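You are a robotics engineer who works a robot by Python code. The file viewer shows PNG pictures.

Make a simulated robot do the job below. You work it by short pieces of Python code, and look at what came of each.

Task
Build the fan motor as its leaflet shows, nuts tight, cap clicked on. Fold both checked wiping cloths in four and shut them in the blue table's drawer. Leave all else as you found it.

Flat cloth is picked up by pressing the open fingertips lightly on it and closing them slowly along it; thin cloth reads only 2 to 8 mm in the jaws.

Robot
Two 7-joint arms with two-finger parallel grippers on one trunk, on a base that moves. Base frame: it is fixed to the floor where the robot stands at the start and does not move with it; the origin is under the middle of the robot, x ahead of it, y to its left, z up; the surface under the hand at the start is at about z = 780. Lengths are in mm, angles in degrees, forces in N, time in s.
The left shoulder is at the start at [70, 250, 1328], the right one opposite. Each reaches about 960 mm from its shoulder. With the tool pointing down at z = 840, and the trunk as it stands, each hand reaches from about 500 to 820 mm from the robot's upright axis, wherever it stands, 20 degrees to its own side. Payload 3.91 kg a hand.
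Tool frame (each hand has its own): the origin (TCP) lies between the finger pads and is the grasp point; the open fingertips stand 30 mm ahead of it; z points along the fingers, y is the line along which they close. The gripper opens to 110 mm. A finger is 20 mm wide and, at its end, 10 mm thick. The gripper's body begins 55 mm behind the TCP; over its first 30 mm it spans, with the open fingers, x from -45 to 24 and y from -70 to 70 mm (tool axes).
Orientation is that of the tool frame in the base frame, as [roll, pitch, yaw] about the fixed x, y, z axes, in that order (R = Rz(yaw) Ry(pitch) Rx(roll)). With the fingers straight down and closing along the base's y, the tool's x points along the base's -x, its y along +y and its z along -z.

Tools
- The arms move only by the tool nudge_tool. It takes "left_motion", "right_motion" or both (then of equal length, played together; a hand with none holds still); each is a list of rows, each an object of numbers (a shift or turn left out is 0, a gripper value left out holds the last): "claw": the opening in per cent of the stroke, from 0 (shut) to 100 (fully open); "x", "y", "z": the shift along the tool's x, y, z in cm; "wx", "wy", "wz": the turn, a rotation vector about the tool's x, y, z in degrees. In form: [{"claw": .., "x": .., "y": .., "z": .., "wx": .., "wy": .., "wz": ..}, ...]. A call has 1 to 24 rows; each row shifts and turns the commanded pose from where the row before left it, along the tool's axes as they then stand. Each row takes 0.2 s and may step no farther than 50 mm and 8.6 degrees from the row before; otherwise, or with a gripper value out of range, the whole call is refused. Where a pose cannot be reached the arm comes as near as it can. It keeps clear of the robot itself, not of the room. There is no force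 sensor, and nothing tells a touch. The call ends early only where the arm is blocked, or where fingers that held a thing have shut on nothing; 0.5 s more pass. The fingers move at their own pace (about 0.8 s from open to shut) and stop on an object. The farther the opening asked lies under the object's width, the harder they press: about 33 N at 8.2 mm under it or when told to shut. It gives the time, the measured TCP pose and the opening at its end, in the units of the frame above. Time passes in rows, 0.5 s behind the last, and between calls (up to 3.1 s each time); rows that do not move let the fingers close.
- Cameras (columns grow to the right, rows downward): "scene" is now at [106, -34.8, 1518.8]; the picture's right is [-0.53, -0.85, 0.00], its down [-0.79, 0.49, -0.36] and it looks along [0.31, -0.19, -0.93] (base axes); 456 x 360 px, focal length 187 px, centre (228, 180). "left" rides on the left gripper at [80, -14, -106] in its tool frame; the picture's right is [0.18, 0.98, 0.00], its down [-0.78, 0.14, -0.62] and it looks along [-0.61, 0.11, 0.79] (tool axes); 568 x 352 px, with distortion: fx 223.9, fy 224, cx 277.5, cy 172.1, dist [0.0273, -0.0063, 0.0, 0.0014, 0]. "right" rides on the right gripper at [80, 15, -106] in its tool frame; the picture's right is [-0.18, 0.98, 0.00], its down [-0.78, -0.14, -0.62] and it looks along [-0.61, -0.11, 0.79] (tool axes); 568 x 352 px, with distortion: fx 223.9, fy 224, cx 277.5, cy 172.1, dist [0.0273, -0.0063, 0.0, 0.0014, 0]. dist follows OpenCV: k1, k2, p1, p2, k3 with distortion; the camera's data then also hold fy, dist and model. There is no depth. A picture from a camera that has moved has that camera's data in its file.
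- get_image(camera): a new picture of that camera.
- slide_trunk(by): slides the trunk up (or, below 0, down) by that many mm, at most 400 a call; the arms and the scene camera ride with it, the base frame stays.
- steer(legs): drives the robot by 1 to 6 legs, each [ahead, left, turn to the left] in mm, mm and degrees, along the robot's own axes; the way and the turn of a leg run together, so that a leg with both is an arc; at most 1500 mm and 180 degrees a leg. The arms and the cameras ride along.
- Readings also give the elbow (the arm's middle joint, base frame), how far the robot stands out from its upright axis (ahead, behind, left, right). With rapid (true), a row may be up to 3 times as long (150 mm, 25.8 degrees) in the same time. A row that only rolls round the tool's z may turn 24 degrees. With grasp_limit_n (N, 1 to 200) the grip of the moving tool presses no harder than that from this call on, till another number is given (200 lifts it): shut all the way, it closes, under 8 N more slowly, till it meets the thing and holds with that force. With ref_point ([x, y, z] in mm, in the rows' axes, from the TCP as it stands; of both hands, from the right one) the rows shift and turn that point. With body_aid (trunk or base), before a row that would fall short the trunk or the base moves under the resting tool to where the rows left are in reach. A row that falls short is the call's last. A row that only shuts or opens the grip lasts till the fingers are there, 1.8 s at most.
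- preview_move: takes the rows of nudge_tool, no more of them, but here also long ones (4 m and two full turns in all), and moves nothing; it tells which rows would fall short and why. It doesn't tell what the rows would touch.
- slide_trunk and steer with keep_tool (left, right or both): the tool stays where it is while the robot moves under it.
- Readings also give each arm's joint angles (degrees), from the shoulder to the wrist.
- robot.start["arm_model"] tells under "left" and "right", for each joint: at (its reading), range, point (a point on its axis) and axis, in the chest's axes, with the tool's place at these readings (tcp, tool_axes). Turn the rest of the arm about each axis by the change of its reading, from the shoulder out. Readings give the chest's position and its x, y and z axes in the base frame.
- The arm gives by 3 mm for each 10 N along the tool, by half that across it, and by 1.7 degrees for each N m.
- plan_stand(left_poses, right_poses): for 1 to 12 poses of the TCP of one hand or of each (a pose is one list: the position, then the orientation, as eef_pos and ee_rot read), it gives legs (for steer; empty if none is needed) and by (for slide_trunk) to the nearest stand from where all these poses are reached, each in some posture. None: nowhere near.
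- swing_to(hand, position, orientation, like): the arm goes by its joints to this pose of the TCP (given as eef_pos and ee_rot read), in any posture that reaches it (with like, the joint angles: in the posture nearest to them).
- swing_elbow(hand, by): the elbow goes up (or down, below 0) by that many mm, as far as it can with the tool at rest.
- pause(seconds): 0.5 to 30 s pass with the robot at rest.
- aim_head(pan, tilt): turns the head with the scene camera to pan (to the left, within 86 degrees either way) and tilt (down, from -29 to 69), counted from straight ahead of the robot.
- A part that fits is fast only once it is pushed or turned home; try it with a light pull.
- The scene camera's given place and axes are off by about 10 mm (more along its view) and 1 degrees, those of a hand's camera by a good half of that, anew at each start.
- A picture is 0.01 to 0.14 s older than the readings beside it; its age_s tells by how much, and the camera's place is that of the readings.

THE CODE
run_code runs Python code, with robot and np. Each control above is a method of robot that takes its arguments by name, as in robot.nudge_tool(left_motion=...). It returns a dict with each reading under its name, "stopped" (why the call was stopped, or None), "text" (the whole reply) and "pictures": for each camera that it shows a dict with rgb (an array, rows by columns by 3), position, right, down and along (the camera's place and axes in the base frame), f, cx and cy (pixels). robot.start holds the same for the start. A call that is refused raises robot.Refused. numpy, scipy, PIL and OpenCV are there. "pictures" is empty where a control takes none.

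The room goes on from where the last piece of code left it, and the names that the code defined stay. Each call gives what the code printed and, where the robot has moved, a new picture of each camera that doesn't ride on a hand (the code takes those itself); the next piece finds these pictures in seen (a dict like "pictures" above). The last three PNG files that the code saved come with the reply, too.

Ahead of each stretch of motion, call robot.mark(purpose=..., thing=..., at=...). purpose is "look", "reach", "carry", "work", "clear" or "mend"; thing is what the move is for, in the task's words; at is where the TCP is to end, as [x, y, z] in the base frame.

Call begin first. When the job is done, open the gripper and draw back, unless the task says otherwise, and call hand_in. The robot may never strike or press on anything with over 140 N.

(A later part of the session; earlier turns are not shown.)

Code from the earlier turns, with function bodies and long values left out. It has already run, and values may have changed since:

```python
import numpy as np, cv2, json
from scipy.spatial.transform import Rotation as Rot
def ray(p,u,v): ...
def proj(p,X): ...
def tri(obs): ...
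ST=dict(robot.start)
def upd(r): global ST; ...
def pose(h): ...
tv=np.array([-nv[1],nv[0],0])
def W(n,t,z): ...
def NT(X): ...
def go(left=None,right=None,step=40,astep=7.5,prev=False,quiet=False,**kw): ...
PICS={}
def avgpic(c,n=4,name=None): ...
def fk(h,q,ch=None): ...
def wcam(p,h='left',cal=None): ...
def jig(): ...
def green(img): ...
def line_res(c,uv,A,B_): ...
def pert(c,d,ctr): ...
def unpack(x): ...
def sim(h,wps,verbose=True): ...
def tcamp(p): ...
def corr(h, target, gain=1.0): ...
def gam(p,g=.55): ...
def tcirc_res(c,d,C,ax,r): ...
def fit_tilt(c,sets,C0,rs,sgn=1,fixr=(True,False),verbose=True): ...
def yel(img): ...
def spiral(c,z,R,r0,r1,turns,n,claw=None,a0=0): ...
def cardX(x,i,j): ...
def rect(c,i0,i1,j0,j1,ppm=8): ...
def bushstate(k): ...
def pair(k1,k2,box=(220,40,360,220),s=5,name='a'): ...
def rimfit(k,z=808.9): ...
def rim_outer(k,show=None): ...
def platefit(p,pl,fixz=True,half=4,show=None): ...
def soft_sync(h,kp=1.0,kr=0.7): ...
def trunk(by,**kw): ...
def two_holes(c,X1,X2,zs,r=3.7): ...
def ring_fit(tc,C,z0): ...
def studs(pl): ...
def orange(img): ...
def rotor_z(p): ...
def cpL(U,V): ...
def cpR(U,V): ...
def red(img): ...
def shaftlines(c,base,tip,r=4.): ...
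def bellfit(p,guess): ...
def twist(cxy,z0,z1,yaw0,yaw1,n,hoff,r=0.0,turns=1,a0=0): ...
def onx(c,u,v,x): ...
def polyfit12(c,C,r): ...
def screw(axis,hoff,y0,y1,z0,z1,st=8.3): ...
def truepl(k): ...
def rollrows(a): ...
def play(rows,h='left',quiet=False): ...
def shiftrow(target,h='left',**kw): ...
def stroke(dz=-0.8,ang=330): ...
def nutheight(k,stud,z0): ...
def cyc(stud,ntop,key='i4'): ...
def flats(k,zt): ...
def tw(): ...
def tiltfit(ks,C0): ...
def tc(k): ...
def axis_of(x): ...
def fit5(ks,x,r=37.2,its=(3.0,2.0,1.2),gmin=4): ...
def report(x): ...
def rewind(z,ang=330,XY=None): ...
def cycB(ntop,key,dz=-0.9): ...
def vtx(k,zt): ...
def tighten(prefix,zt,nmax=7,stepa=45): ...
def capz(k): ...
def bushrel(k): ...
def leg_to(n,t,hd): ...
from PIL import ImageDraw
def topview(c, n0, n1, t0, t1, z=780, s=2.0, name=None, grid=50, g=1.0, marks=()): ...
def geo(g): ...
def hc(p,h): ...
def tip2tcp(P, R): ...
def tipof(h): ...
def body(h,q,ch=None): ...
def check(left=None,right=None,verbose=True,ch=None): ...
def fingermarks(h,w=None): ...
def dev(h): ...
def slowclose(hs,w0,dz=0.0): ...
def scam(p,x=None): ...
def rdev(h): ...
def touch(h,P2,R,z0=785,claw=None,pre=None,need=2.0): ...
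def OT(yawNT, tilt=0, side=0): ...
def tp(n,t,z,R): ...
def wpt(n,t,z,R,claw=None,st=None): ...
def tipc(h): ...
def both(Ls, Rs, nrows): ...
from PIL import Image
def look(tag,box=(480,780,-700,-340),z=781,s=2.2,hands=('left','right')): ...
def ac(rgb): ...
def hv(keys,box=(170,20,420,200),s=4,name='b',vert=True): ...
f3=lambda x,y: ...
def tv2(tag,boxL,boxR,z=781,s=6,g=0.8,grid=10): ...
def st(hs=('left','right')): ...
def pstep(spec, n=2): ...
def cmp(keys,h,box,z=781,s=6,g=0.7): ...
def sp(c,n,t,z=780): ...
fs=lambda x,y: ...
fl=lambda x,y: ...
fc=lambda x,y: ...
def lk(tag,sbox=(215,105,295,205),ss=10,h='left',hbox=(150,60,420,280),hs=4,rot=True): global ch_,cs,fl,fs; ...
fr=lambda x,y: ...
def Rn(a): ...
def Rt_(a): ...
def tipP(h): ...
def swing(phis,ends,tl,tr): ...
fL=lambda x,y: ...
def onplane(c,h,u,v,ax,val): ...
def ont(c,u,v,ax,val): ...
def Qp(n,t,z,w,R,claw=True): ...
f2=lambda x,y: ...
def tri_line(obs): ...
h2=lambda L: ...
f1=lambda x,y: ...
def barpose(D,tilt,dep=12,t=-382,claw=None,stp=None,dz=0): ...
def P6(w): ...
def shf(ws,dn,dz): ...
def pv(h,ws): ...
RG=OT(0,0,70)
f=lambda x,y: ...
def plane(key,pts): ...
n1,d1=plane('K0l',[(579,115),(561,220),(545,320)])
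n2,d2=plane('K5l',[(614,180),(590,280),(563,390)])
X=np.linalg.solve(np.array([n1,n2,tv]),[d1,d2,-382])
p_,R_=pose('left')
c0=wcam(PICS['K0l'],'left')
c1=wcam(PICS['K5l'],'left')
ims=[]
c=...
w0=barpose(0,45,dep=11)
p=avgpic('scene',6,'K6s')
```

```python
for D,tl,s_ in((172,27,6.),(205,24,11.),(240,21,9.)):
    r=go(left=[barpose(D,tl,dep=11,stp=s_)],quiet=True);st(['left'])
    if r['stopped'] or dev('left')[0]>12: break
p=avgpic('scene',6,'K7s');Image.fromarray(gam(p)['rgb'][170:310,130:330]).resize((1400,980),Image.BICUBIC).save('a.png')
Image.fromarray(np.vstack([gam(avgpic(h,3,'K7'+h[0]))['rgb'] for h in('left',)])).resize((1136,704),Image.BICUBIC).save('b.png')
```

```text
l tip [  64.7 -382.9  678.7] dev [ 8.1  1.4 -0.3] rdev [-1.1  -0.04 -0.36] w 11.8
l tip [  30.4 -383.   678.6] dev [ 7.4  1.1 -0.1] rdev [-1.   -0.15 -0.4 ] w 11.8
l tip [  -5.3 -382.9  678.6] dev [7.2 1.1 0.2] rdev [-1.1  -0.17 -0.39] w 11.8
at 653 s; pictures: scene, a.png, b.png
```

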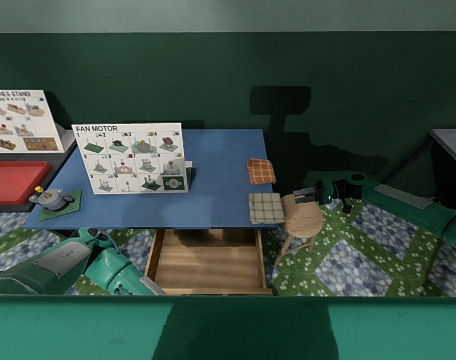

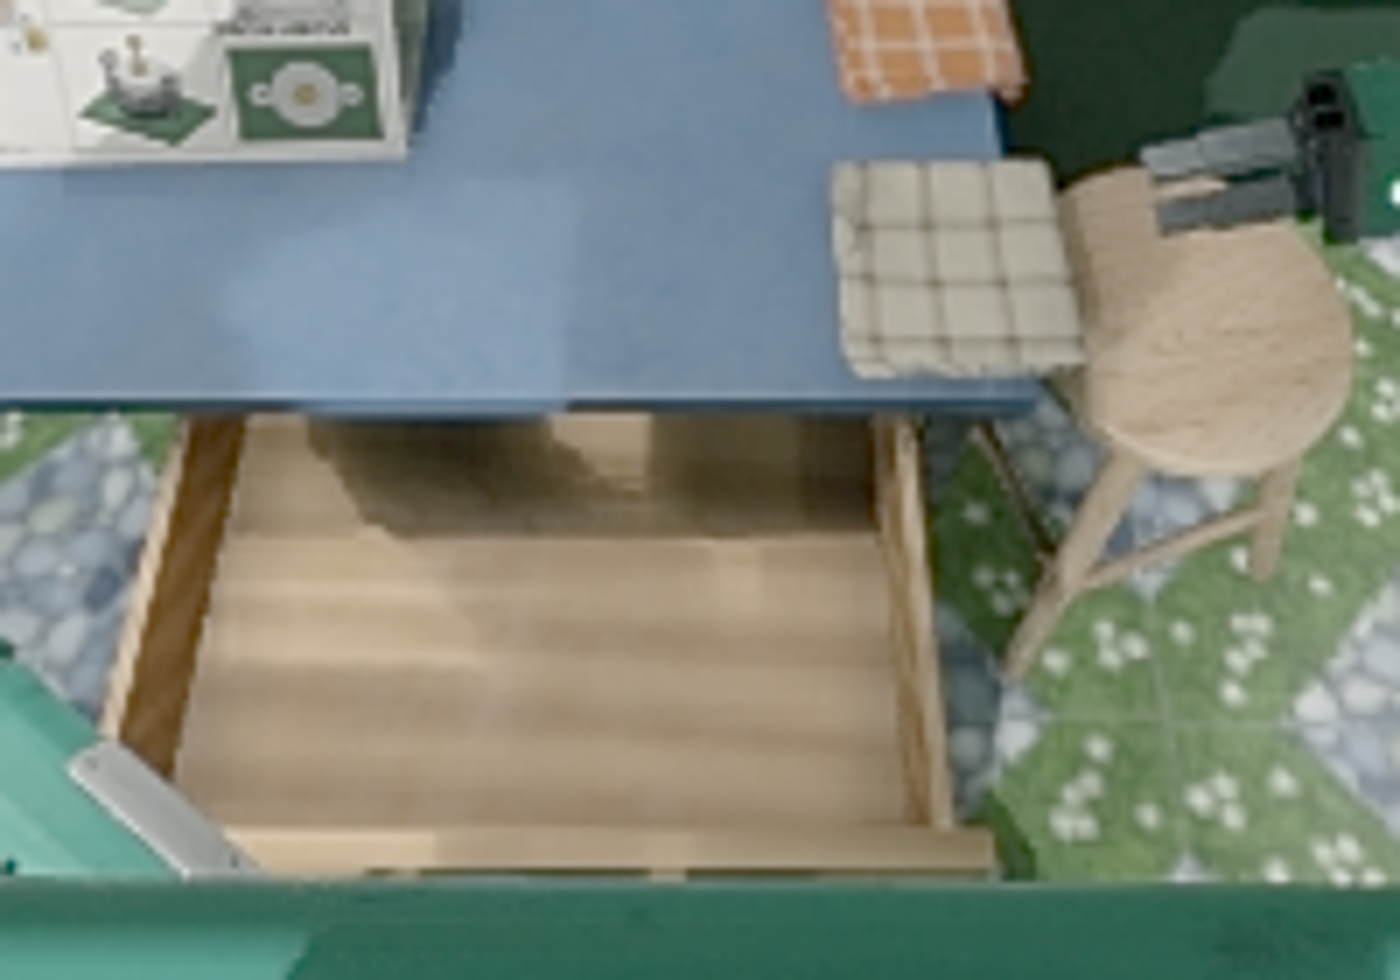

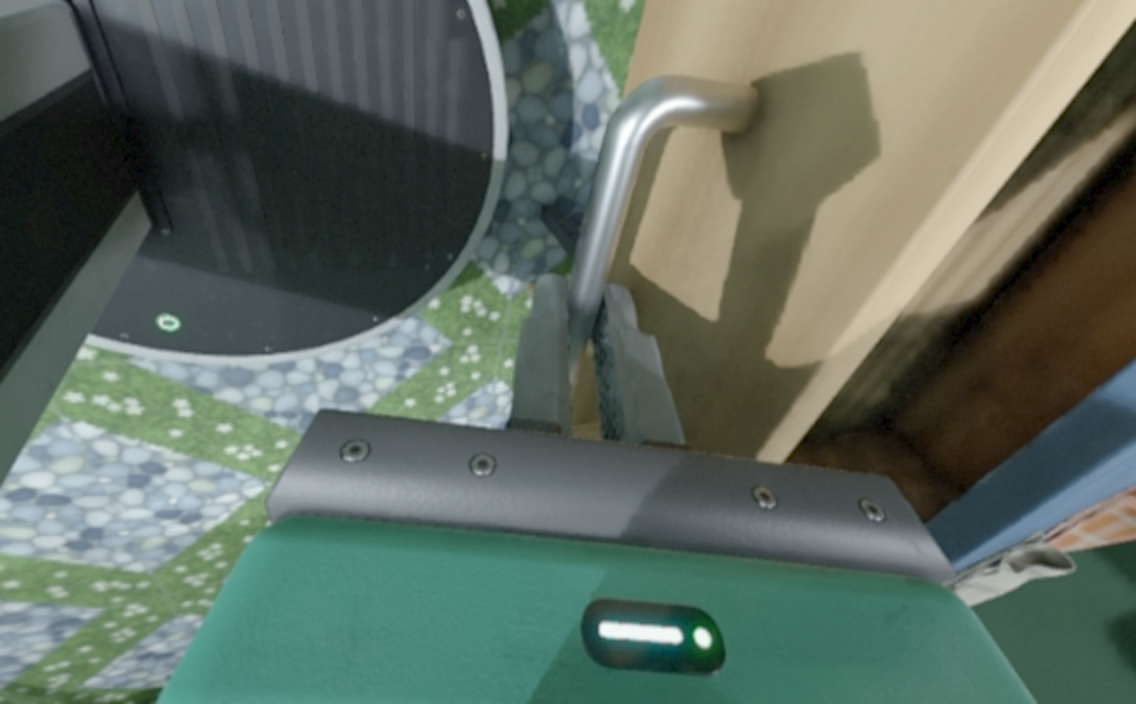

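```python
robot.mark(purpose='reach',thing='beige checked cloth (folded)',at=tp(337,-683,786,RG).tolist())
trunk(-90,keep_tool='left');st()
print(ST['left_joint angles'],NT(np.array(ST['left_elbow'])),NT(np.array(ST['right_elbow'])))
look('K8',box=(0,650,-820,-100),s=1.6,hands=('right',))
```

```text
trunk [-56.2, -492.1, 1188.8] None
l tip [  -6.5 -383.3  678.7] dev [6.4 0.4 0.3] rdev [-0.7  -0.04 -0.45] w 11.8 | r tip [ 339.4 -734.2  771.2] dev [ 2.2  1.5 -0.8] rdev [0.   0.13 0.06] w 46.2
[40.5, 21.6, -125.0, 131.8, 3.5, -103.8, 33.8] [118.8 -77.1 894.2] [   29.5 -1043.8  1029.1]
at 655 s; pictures: scene, a.png, b.png
```

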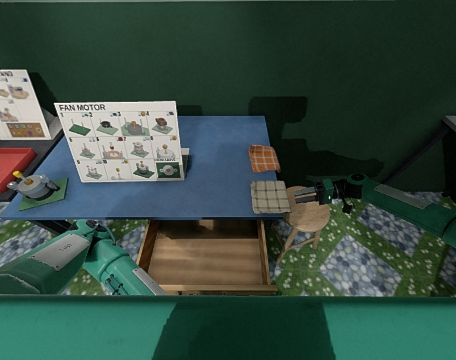

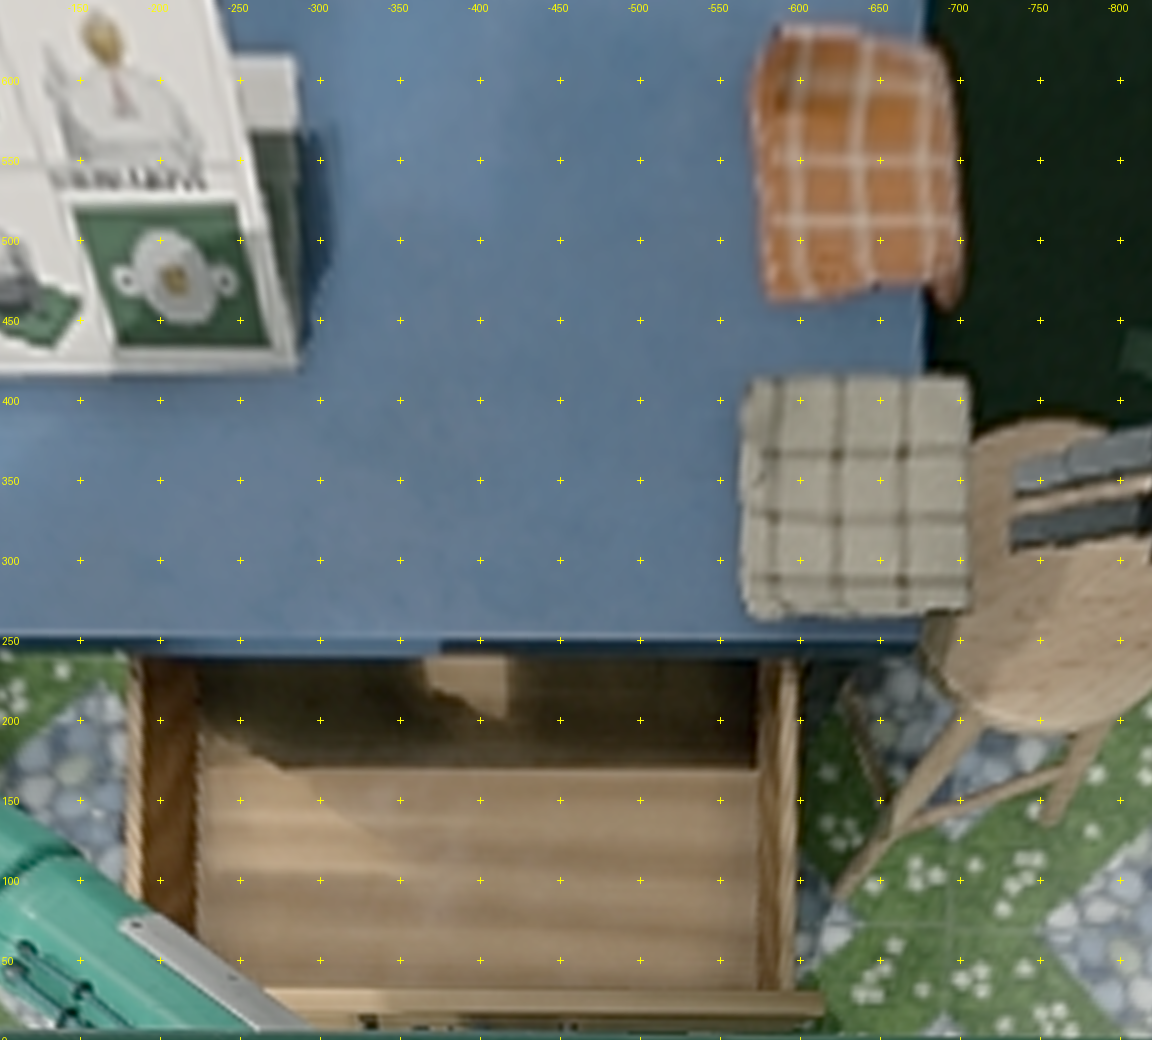

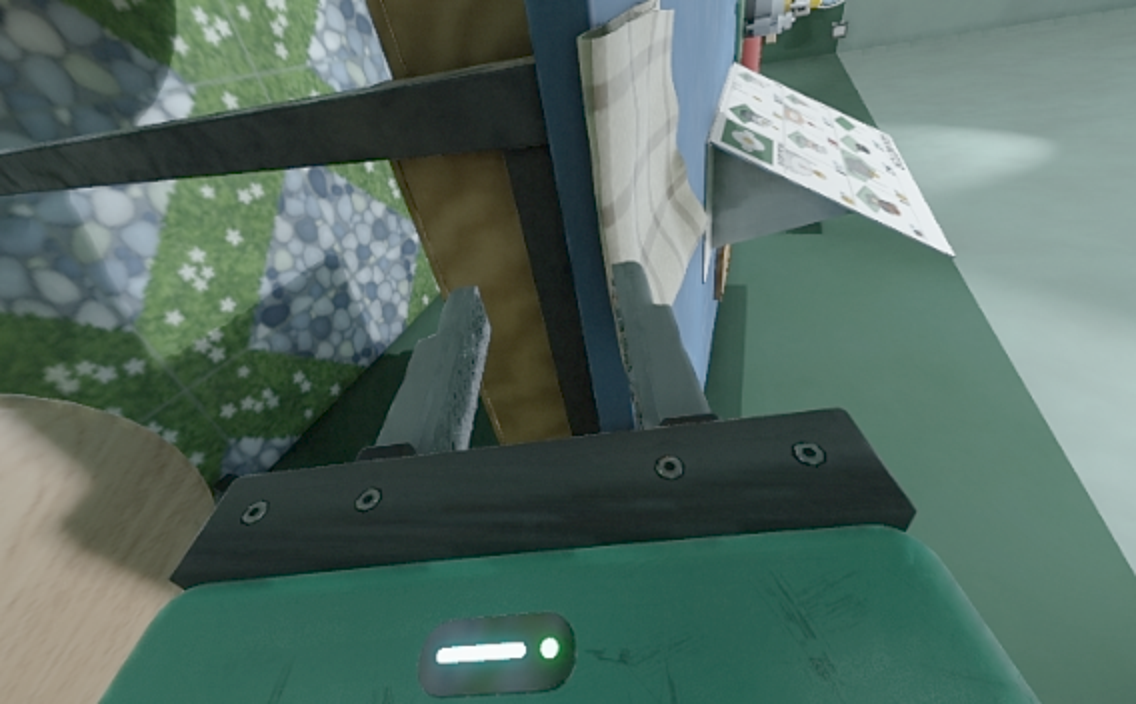

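```python
hv(['K8r'],box=(255,0,375,150),s=7)
c8=hc(PICS['K8r'],'right');c7=hc(PICS['K5r'],'right')
f=lambda x,y:(x/2-.5,y/2-.5)
X,res=tri([(c8,*f(580,40)),(c7,*f(360,790-704))]);print('near corner of fold',NT(X),res)
# drawer bottom edge of the right side (outer), from the two right-hand views
def planeR(c,pts):
    D=np.array([ray(c,*f(*q)) for q in pts]);nn=np.linalg.svd(D)[2][-1];return nn,nn@c['position']
for t_ in(-600,-605,-610):
    print(t_,ont(c8,*f(368,2),1,t_),ont(c8,*f(440,290),1,t_),ont(c8,*f(500,440),1,t_),'top',ont(c8,*f(503,155),1,t_),ont(c8,*f(570,430),1,t_))
cs=scam(PICS['K8s']);print(NT(cs['position']))
o=NT(cs['position'])
for nm,ta in(('L outer top',-180),('L inner top',-189),('L floor',-224),('R floor',-574),('R inner top',-589),('R outer top',-598)):
    print(nm,[round(o[1]+(ta-o[1])*(o[2]-z)/(o[2]-782),1) for z in((735,740,745) if 'top' in nm else (630,640,650))])
```

```text
near corner of fold [ 269.7 -696.4  782.3] [array([0.2, 2. ]), array([-0.6, -1.6])]
-600 [ 243.3 -600.   633.3] [ 428.1 -600.   606.5] [ 618.1 -600.   609.3] top [ 327.  -600.   693.3] [ 581.9 -600.   695.8]
-605 [ 243.5 -605.   637.2] [ 424.7 -605.   611. ] [ 611.1 -605.   613.7] top [ 325.6 -605.   696.1] [ 575.5 -605.   698.5]
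-610 [ 243.8 -610.   641.2] [ 421.4 -610.   615.4] [ 604.  -610.   618.1] top [ 324.2 -610.   698.8] [ 569.2 -610.   701.2]
[ -52.6 -472.7 1410. ]
L outer top [np.float64(-158.1), np.float64(-160.4), np.float64(-162.8)]
L inner top [np.float64(-167.8), np.float64(-170.0), np.float64(-172.3)]
L floor [np.float64(-163.8), np.float64(-167.8), np.float64(-171.7)]
R floor [np.float64(-598.5), np.float64(-596.9), np.float64(-595.3)]
R inner top [np.float64(-597.7), np.float64(-596.8), np.float64(-595.9)]
R outer top [np.float64(-607.4), np.float64(-606.4), np.float64(-605.4)]
at 655 s; pictures: b.png
```

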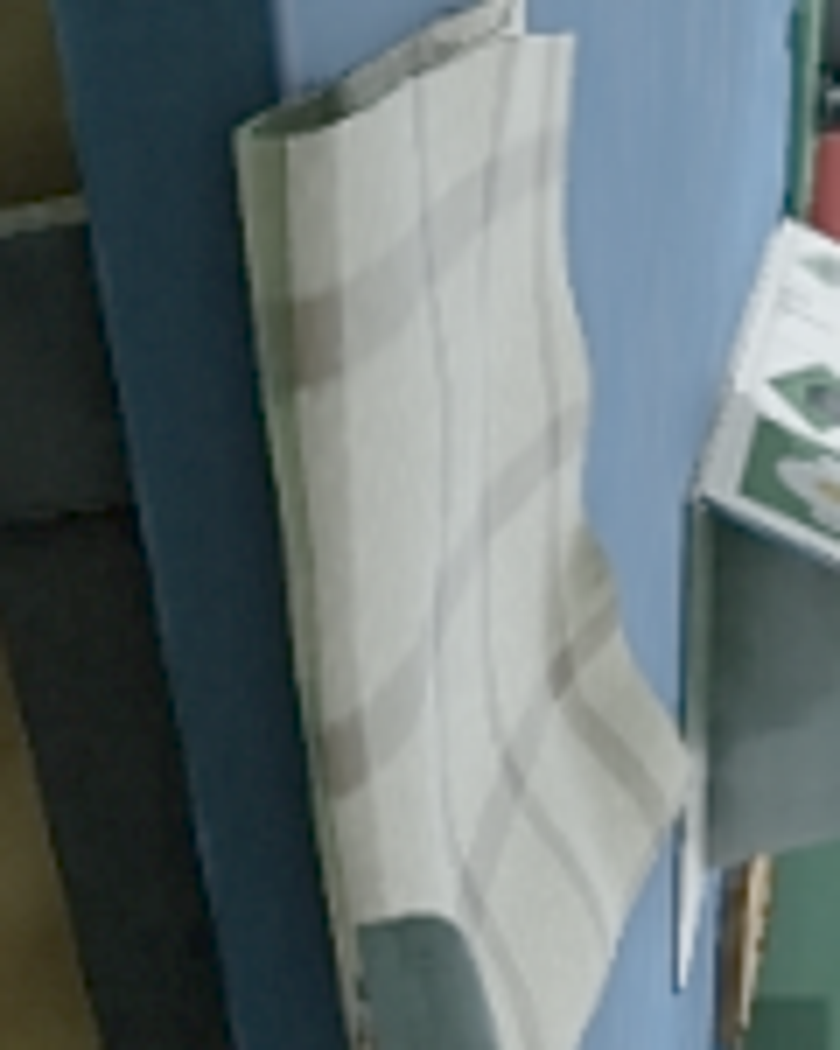

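```python
_,Rs=both([],[Qp(337,-705,762,46,RG),Qp(337,-682.5,766,46,RG)],[2,2])
go(right=Rs,quiet=True);st(['right'])
avgpic('right',3,'K9r');hv(['K9r'],box=(200,0,400,230),s=5)
```

```text
r tip [ 339.5 -673.4  786.4] dev [ 2.1  1.8 -1.2] rdev [0.1  0.16 0.15] w 46.2
at 656 s; pictures: scene, b.png
```

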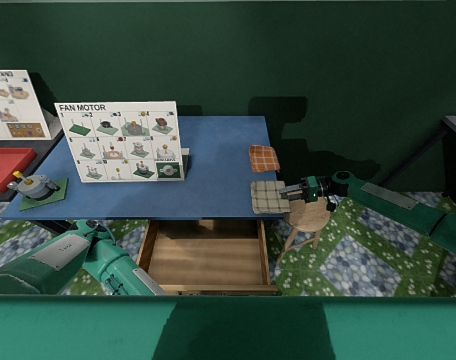

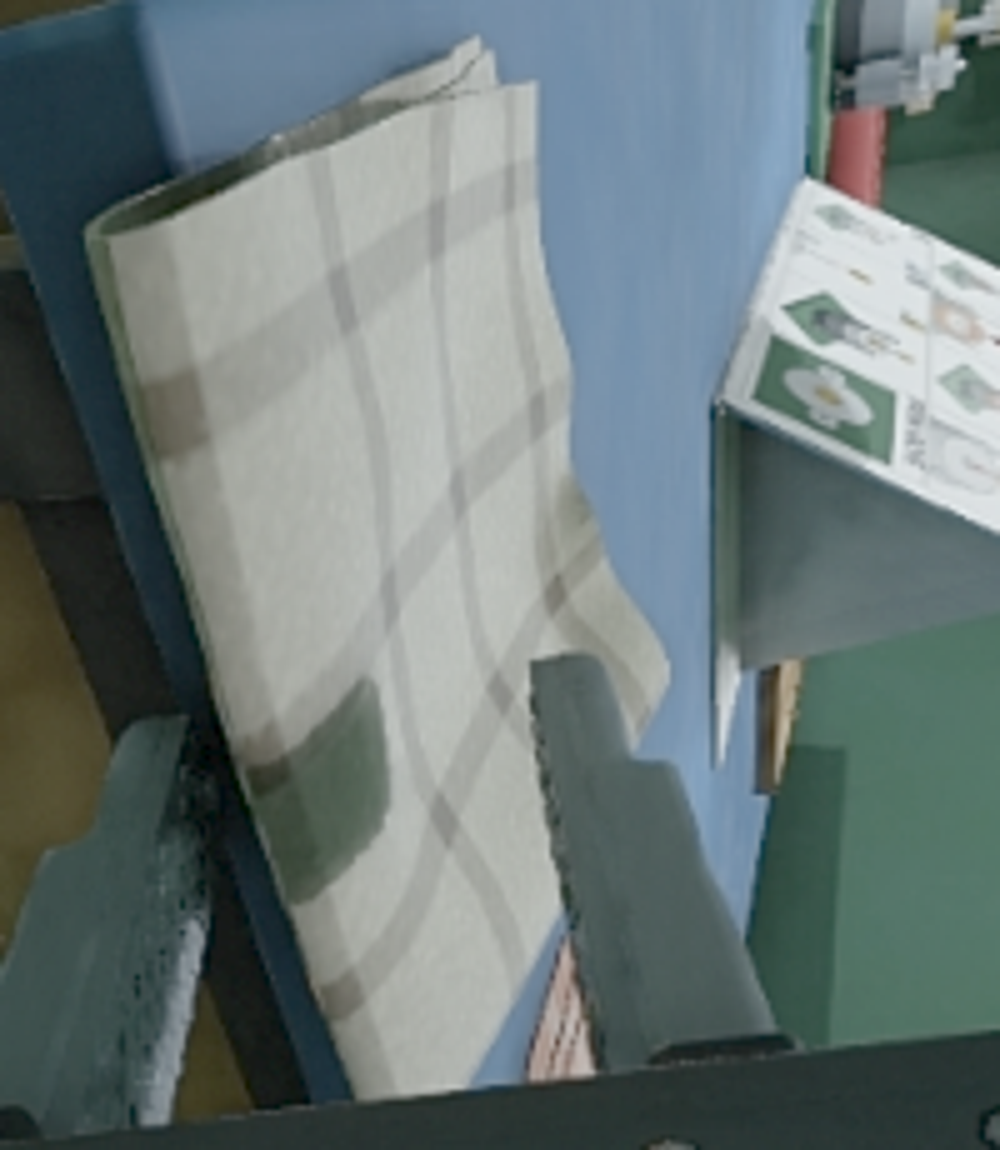

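```python
q=Qp(337,-681,786,6,RG,claw=False)
_,Rs=both([],[Qp(337,-682.5,777,36,RG),Qp(337,-682,784,24,RG),Qp(337,-681,786,14,RG),(*q[:4],0.),(*q[:4],0.)],[1,1,1,1,1])
go(right=Rs,quiet=True);st(['right'])
avgpic('right',3,'L0r');hv(['L0r'],box=(200,0,400,230),s=5)
```

```text
r tip [ 339.1 -679.2  787.3] dev [ 1.9  1.3 -1.6] rdev [-0.1   0.23  0.34] w 4.5
at 657 s; pictures: scene, b.png
```

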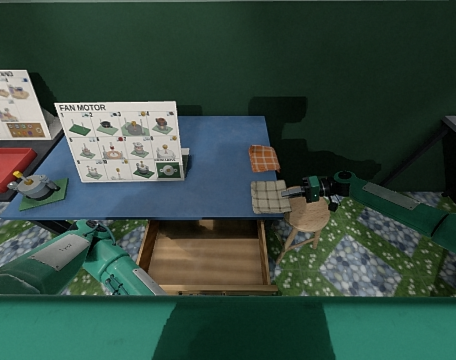

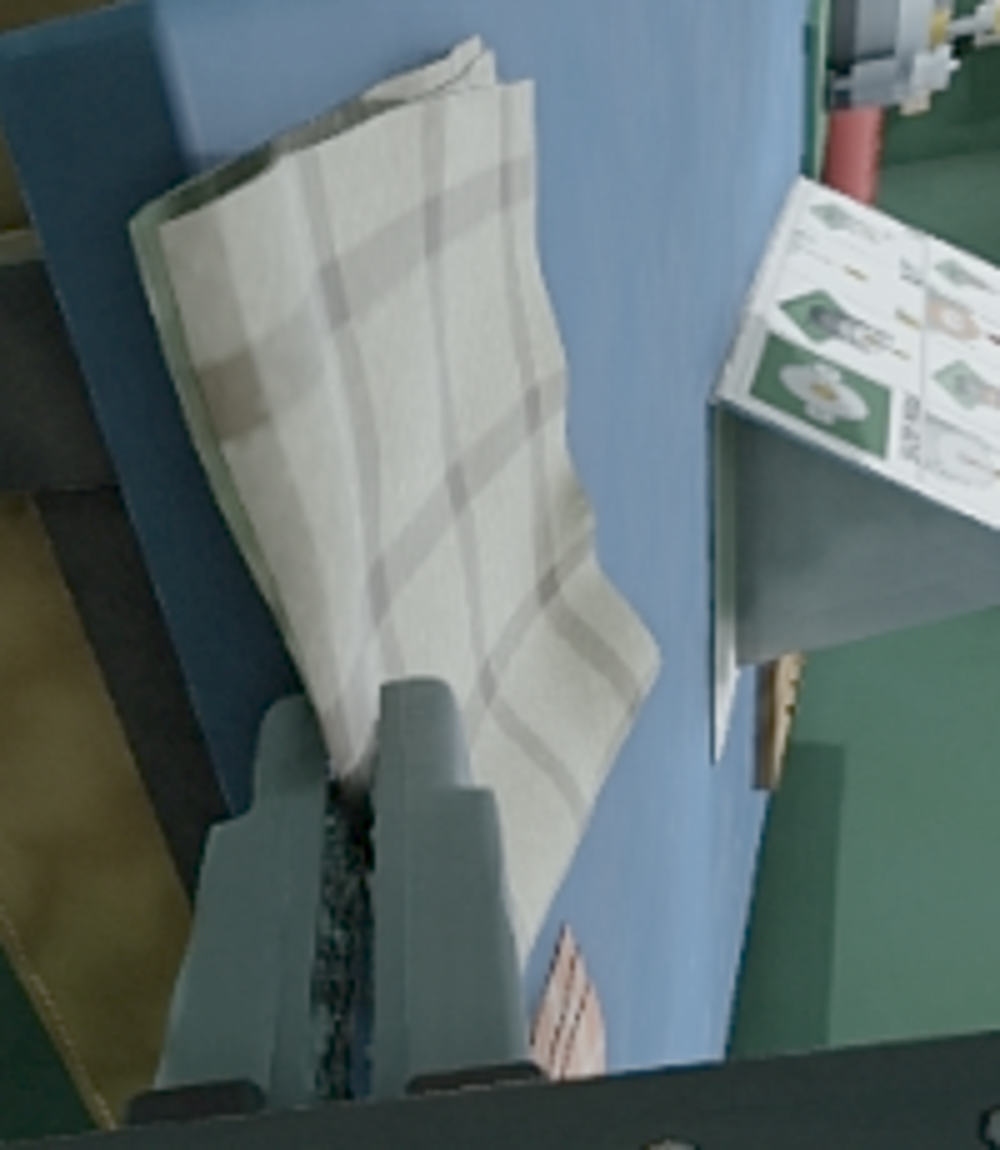

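```python
q0=np.array(ST['left_joint angles']);tcp,Rt,P_,_=fk('left',q0)
S_,E_,Wr=P_[1],P_[3],P_[5];print(NT(S_),NT(E_),NT(Wr))
ax=(Wr-S_)/np.linalg.norm(Wr-S_)
for a in(-60,-40,-20,0,20,40,60): print(a,NT(S_+Rot.from_rotvec(ax*np.radians(a)).as_matrix()@(E_-S_)))
car=[wpt(337,-668,830,OT(0,0,58)),wpt(335,-640,880,OT(0,0,45)),wpt(330,-610,925,OT(0,0,35)),wpt(250,-520,930,OT(0,0,30)),wpt(148,-380,900,OT(0,0,30)),wpt(148,-245,780,OT(0,0,30))]
check(None,car)
check(None,car[:-1]+[wpt(148,-290,780,OT(0,0,30))])
```

```text
[-117.  -207.9 1189.4] [119.8 -76.7 894.3] [ -90.9 -381.4  884.2]
-60 [-215.3  -35.   841.8]
-40 [-98.6 -13.6 839.7]
-20 [ 17.8 -28.1 857.9]
0 [119.8 -76.7 894.3]
20 [ 195.1 -153.5  944.4]
40 [ 234.6 -249.3 1002.2]
60 [ 233.6 -352.5 1060.8]
{'left': {'q': [40, 21, -125, 132, 4, -104, 34], 'err': np.float64(0.0), 'card': 261, 'over_table': -53}, 'right': {'q': [59, 4, -98, 107, 50, -61, 107], 'err': np.float64(0.0), 'card': 241, 'over_table': 0}} arms 6
{'left': {'q': [40, 21, -125, 132, 4, -104, 34], 'err': np.float64(0.0), 'card': 261, 'over_table': -53}, 'right': {'q': [59, 11, -98, 112, 49, -61, 106], 'err': np.float64(0.0), 'card': 249, 'over_table': 0}} arms 32
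at 657 s; pictures: none, as the robot has not moved
```

```python
robot.mark(purpose='carry',thing='beige checked cloth (folded) into the drawer',at=tp(148,-300,660,OT(0,0,40)).tolist())
r=upd(robot.swing_elbow(hand='left',by=-45));print(r['stopped'],NT(np.array(ST['left_elbow'])),ST['left_joint angles']);st()
check(None,car)
r=go(right=car,prev=True)
```

```text
None [ -2.5 -24.3 852.8] [19.6, 30.2, -104.2, 131.8, -9.3, -102.8, 10.8]
l tip [  -6.8 -383.2  678.8] dev [6.1 0.4 0.5] rdev [-0.5   0.11 -0.28] w 11.8 | r tip [ 338.7 -679.   787.7] dev [ 1.5  1.4 -1.2] rdev [-0.1   0.2   0.25] w 4.5
{'left': {'q': [19, 30, -104, 132, -9, -103, 11], 'err': np.float64(0.0), 'card': 369, 'over_table': -53}, 'right': {'q': [59, 4, -98, 107, 50, -61, 107], 'err': np.float64(0.0), 'card': 241, 'over_table': 0}} arms 58
20 rows: every row is in reach
at 658 s; pictures: scene
```

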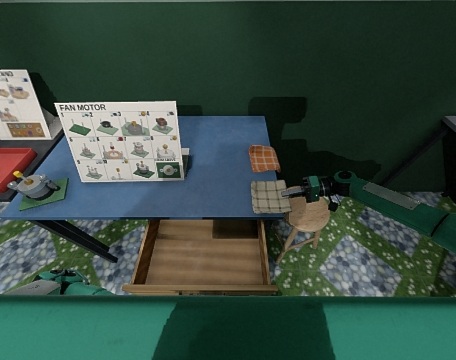

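```python
car=[wpt(337,-670,825,OT(0,0,62),None,14.),wpt(336,-645,875,OT(0,0,52),None,18.),wpt(330,-612,920,OT(0,0,45),None,18.),wpt(270,-545,932,OT(0,0,42),None,25.),wpt(180,-450,925,OT(0,0,40),None,28.),wpt(152,-390,905,OT(0,0,40),None,20.),wpt(148,-365,890,OT(0,0,40),None,10.)]
go(right=car,quiet=True);st()
look('L1',box=(0,450,-720,-100),z=640,s=1.8,hands=('left','right'))
p=PICS['L1s'];Image.fromarray(gam(p)['rgb'][170:310,120:320]).resize((1400,980),Image.BICUBIC).save('a.png')
```

```text
l tip [  -6.9 -383.   678.7] dev [6.  0.5 0.4] rdev [-0.5   0.09 -0.5 ] w 11.8 | r tip [ 150.4 -363.9  889. ] dev [ 2.   1.7 -1. ] rdev [-0.  0. -0.] w 4.5
at 667 s; pictures: scene, b.png, a.png
```

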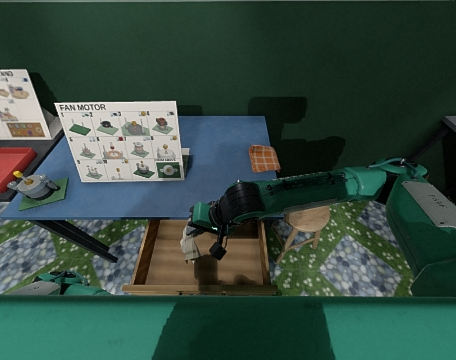

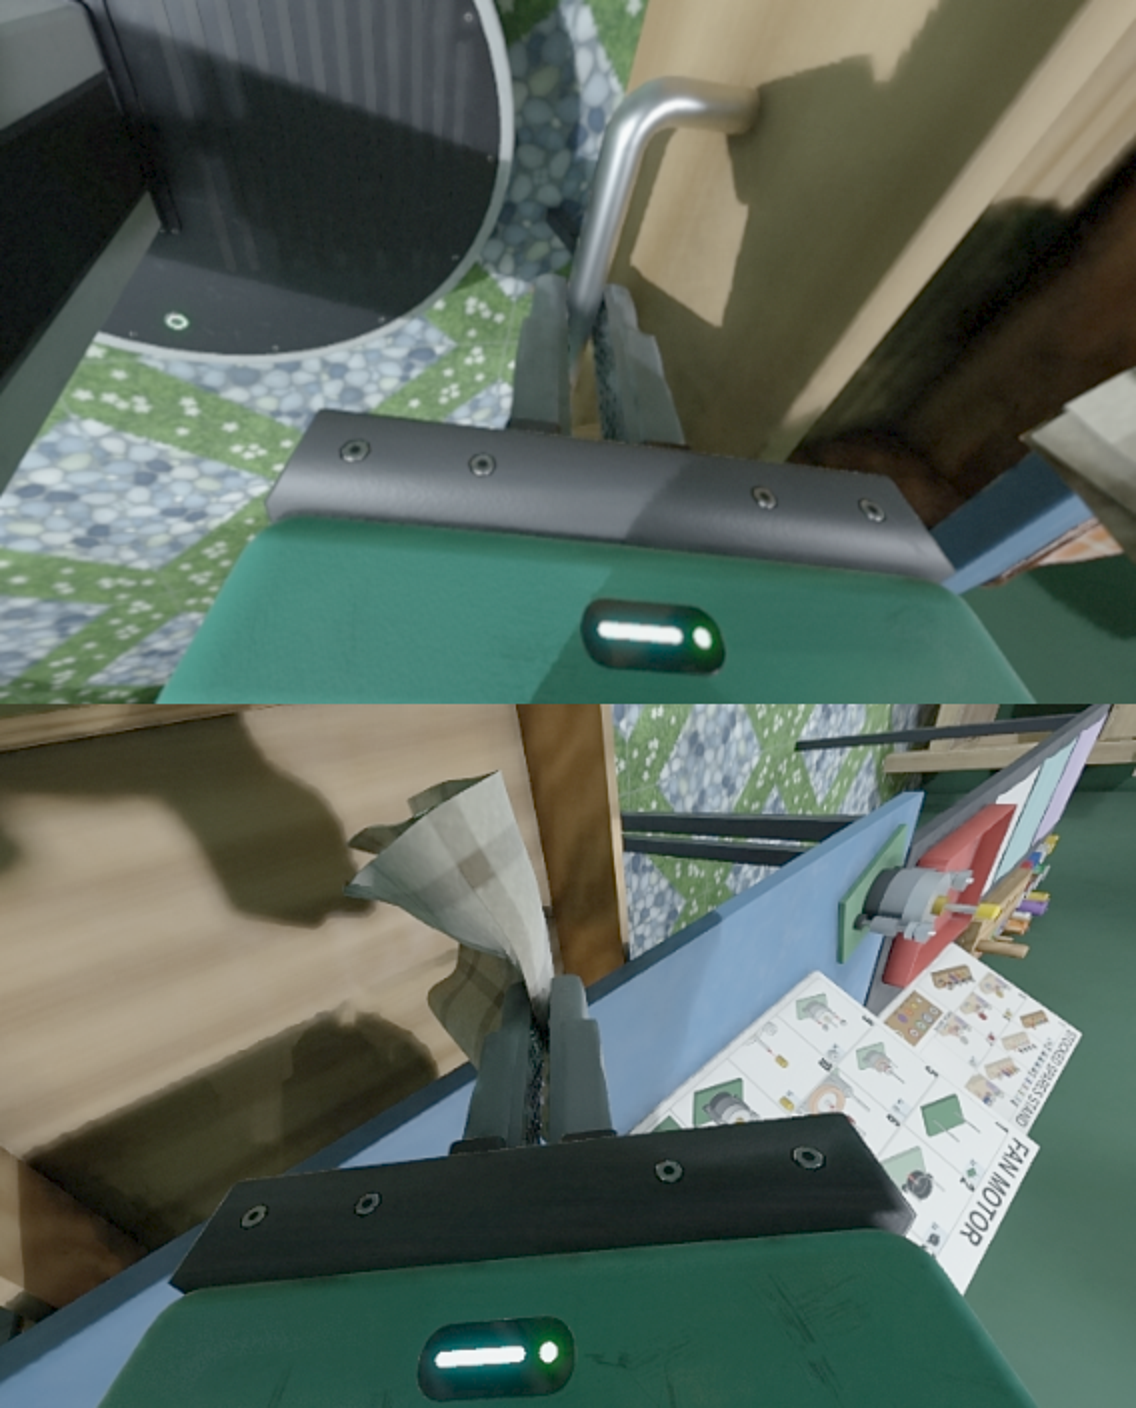

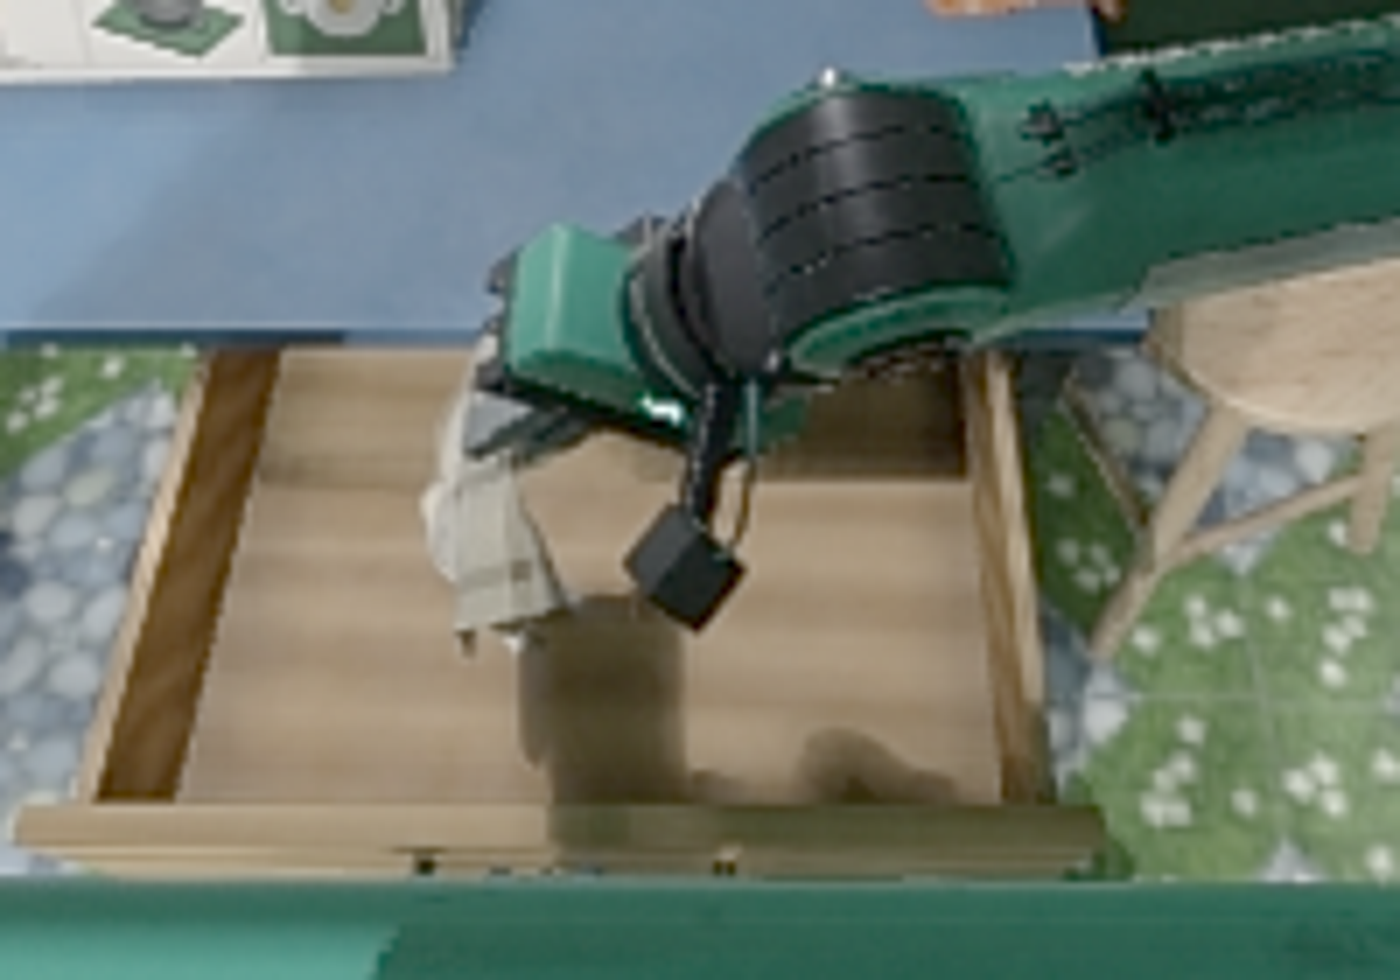

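```python
avgpic('right',6,'L1r');hv(['L1r'],box=(160,20,310,200),s=6)
p=avgpic('scene',12,'L1s');Image.fromarray(gam(p)['rgb'][205:275,170:215]).resize((45*15,70*15),Image.BICUBIC).save('a.png')
cr=hc(PICS['L1r'],'right');f=lambda x,y:(x/2-.5,y/2-.5)
# drawer check from this view
print('left wall floor edge',[ont(cr,*f(*q),1,-169) for q in((518,2),(536,130),(552,240))])
print('left wall top inner',[ont(cr,*f(*q),1,-169) for q in((599,2),(612,130),(622,240))])
print('front wall floor edge',[ont(cr,*f(*q),2,640) for q in((2,48),(200,6))])
print('table edge',[ont(cr,*f(*q),2,779.5) for q in((700,930-704),(880,820-704),(300,1170-704))])
```

```text
left wall floor edge [array([  69.7, -169. ,  636.3]), array([ 165.1, -169. ,  628.8]), array([ 280.2, -169. ,  620.6])]
left wall top inner [array([  78.7, -169. ,  727.8]), array([ 159. , -169. ,  729.8]), array([ 253. , -169. ,  730.4])]
front wall floor edge [array([  44.9, -473.1,  640. ]), array([  41.4, -385.5,  640. ])]
table edge [array([ 248.5, -121.4,  779.5]), array([253.2, 223.4, 779.5]), array([ 241.3, -471.4,  779.5])]
at 667 s; pictures: b.png, a.png
```

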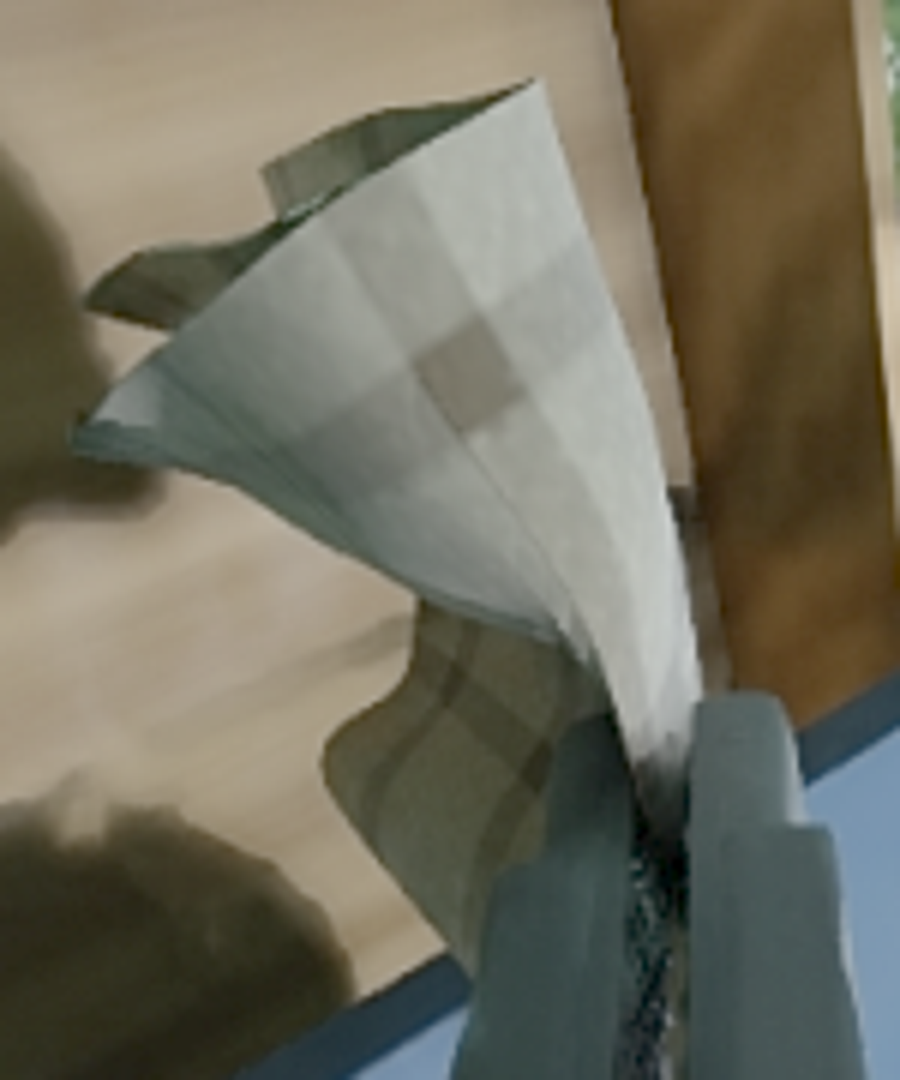

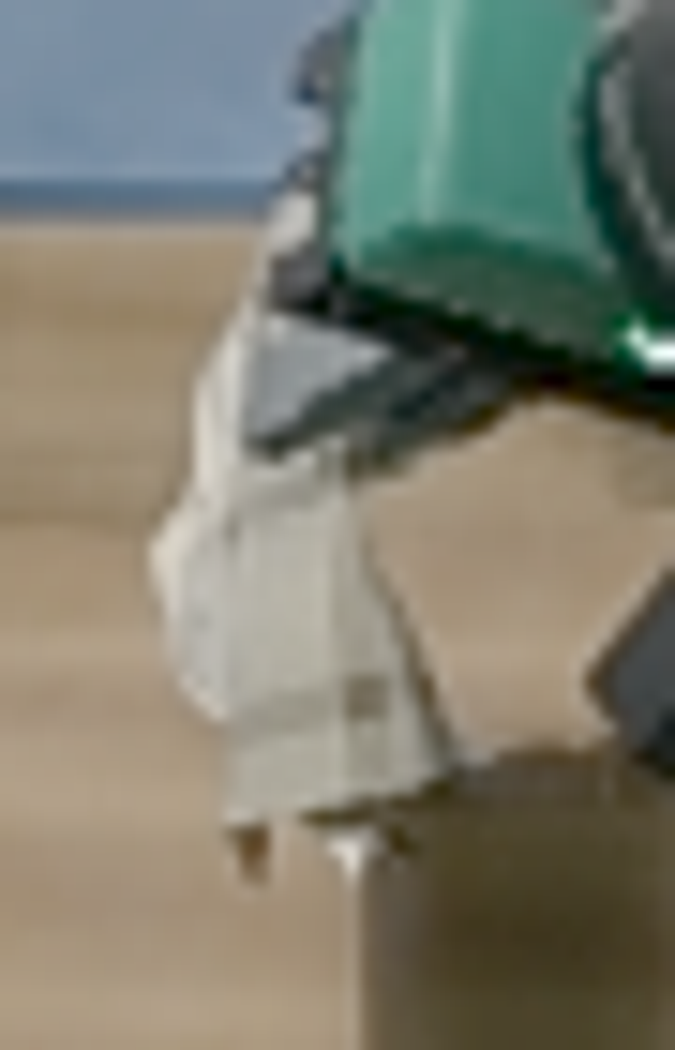

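```python
cs=scam(PICS['L1s']);fr=lambda x,y:(160+x/6-.5,20+y/6-.5);fs_=lambda x,y:(170+x/15-.5,205+y/15-.5)
for nm,a,b in(('A',(537,80),(228,820)),('B',(75,440),(465,765)),('C',(262,170),(255,880)),('D',(85,305),(350,870)),('D2',(85,305),(410,845)),('sq',(470,372),(368,695)),('tip',(700,695),(250,450))):
    X,res=tri([(cr,*fr(*a)),(cs,*fs_(*b))]);print(nm,NT(X),res)
for z in(770,790,810): print('far corner',ont(cr,*fr(325,760),2,z),ont(cr,*fr(415,660),2,z))
cl=hc(PICS['L1l'],'left')
for a in((262,170),(85,305),(537,80)):
    X,res=tri([(cr,*fr(*a)),(cl,*f(1022,437))]);print(NT(X),res)
hv(['L1l'],box=(470,150,568,300),s=7)
```

```text
A [  81.2 -351.2  870.3] [array([-0.3, -0.5]), array([-0. , -0.1])]
B [ 137.9 -368.5  694.5] [array([-0.6, -0.5]), array([-0.1, -0.2])]
C [  96.3 -333.9  754.9] [array([0.7, 0.7]), array([0.1, 0.3])]
D [ 132.8 -328.2  601. ] [array([1.6, 1. ]), array([0.3, 0.5])]
D2 [ 112.4 -361.3  719. ] [array([0.4, 0.2]), array([0.1, 0.1])]
sq [  98.  -378.2  891. ] [array([-0.7, -1.8]), array([ 0. , -0.4])]
tip [ 150.6 -347.9  873.7] [array([ 0.2, -2.2]), array([ 0.3, -0.5])]
far corner [ 190.1 -367.6  770. ] [ 179.7 -343.1  770. ]
far corner [ 179.5 -373.6  790. ] [ 170.1 -351.2  790. ]
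far corner [ 169.  -379.7  810. ] [ 160.5 -359.3  810. ]
[  86.6 -357.4  779.2] [array([-15.8,  -4. ]), array([34.2, -8. ])]
[ 103.3 -376.6  771. ] [array([-1.5, -0.3]), array([ 2.5, -0.8])]
[  75.1 -336.1  794. ] [array([-37.6, -11. ]), array([114.9, -12.8])]
at 667 s; pictures: b.png
```

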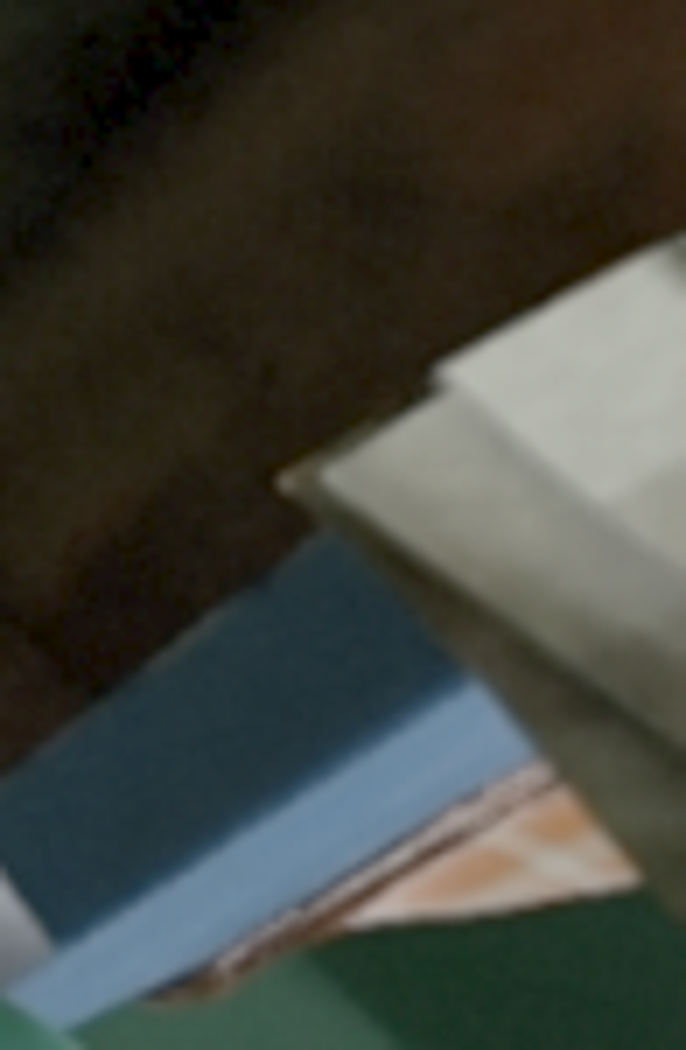

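```python
D1=[wpt(156,-300,850,OT(0,0,33),None,20.),wpt(158,-235,800,OT(0,0,27),None,20.),wpt(158,-212,775,OT(0,0,25),None,12.)]
D2=[wpt(158,-222,755,OT(0,0,27),None,10.),wpt(158,-250,738,OT(0,0,31),None,12.),wpt(158,-285,712,OT(0,0,36),None,14.),wpt(158,-315,682,OT(0,0,40),None,14.),wpt(158,-335,660,OT(0,0,40),None,10.)]
check(None,D1+D2);r=go(right=[w[:3] for w in D1+D2],prev=True)
go(right=D1,quiet=True);st()
def lkd(tag):
    p=avgpic('scene',8,tag+'s');Image.fromarray(gam(p)['rgb'][200:300,120:290]).resize((1360,800),Image.BICUBIC).save('a.png')
    Image.fromarray(gam(avgpic('right',4,tag+'r'))['rgb'][0:240,100:440]).resize((1360,960),Image.BICUBIC).save('b.png')
lkd('L2')
```

```text
{'left': {'q': [19, 30, -104, 132, -9, -103, 11], 'err': np.float64(0.0), 'card': 369, 'over_table': -53}, 'right': {'q': [51, 20, -106, 103, 40, -34, 98], 'err': np.float64(0.0), 'card': 222, 'over_table': -102}} arms 15
13 rows: every row is in reach
l tip [  -7.2 -383.1  678.7] dev [5.8 0.4 0.4] rdev [-0.4   0.05 -0.41] w 11.8 | r tip [ 160.4 -209.7  773.1] dev [ 1.7  2.8 -1.9] rdev [-0.2   0.1   0.27] w 4.5
at 672 s; pictures: scene, a.png, b.png
```

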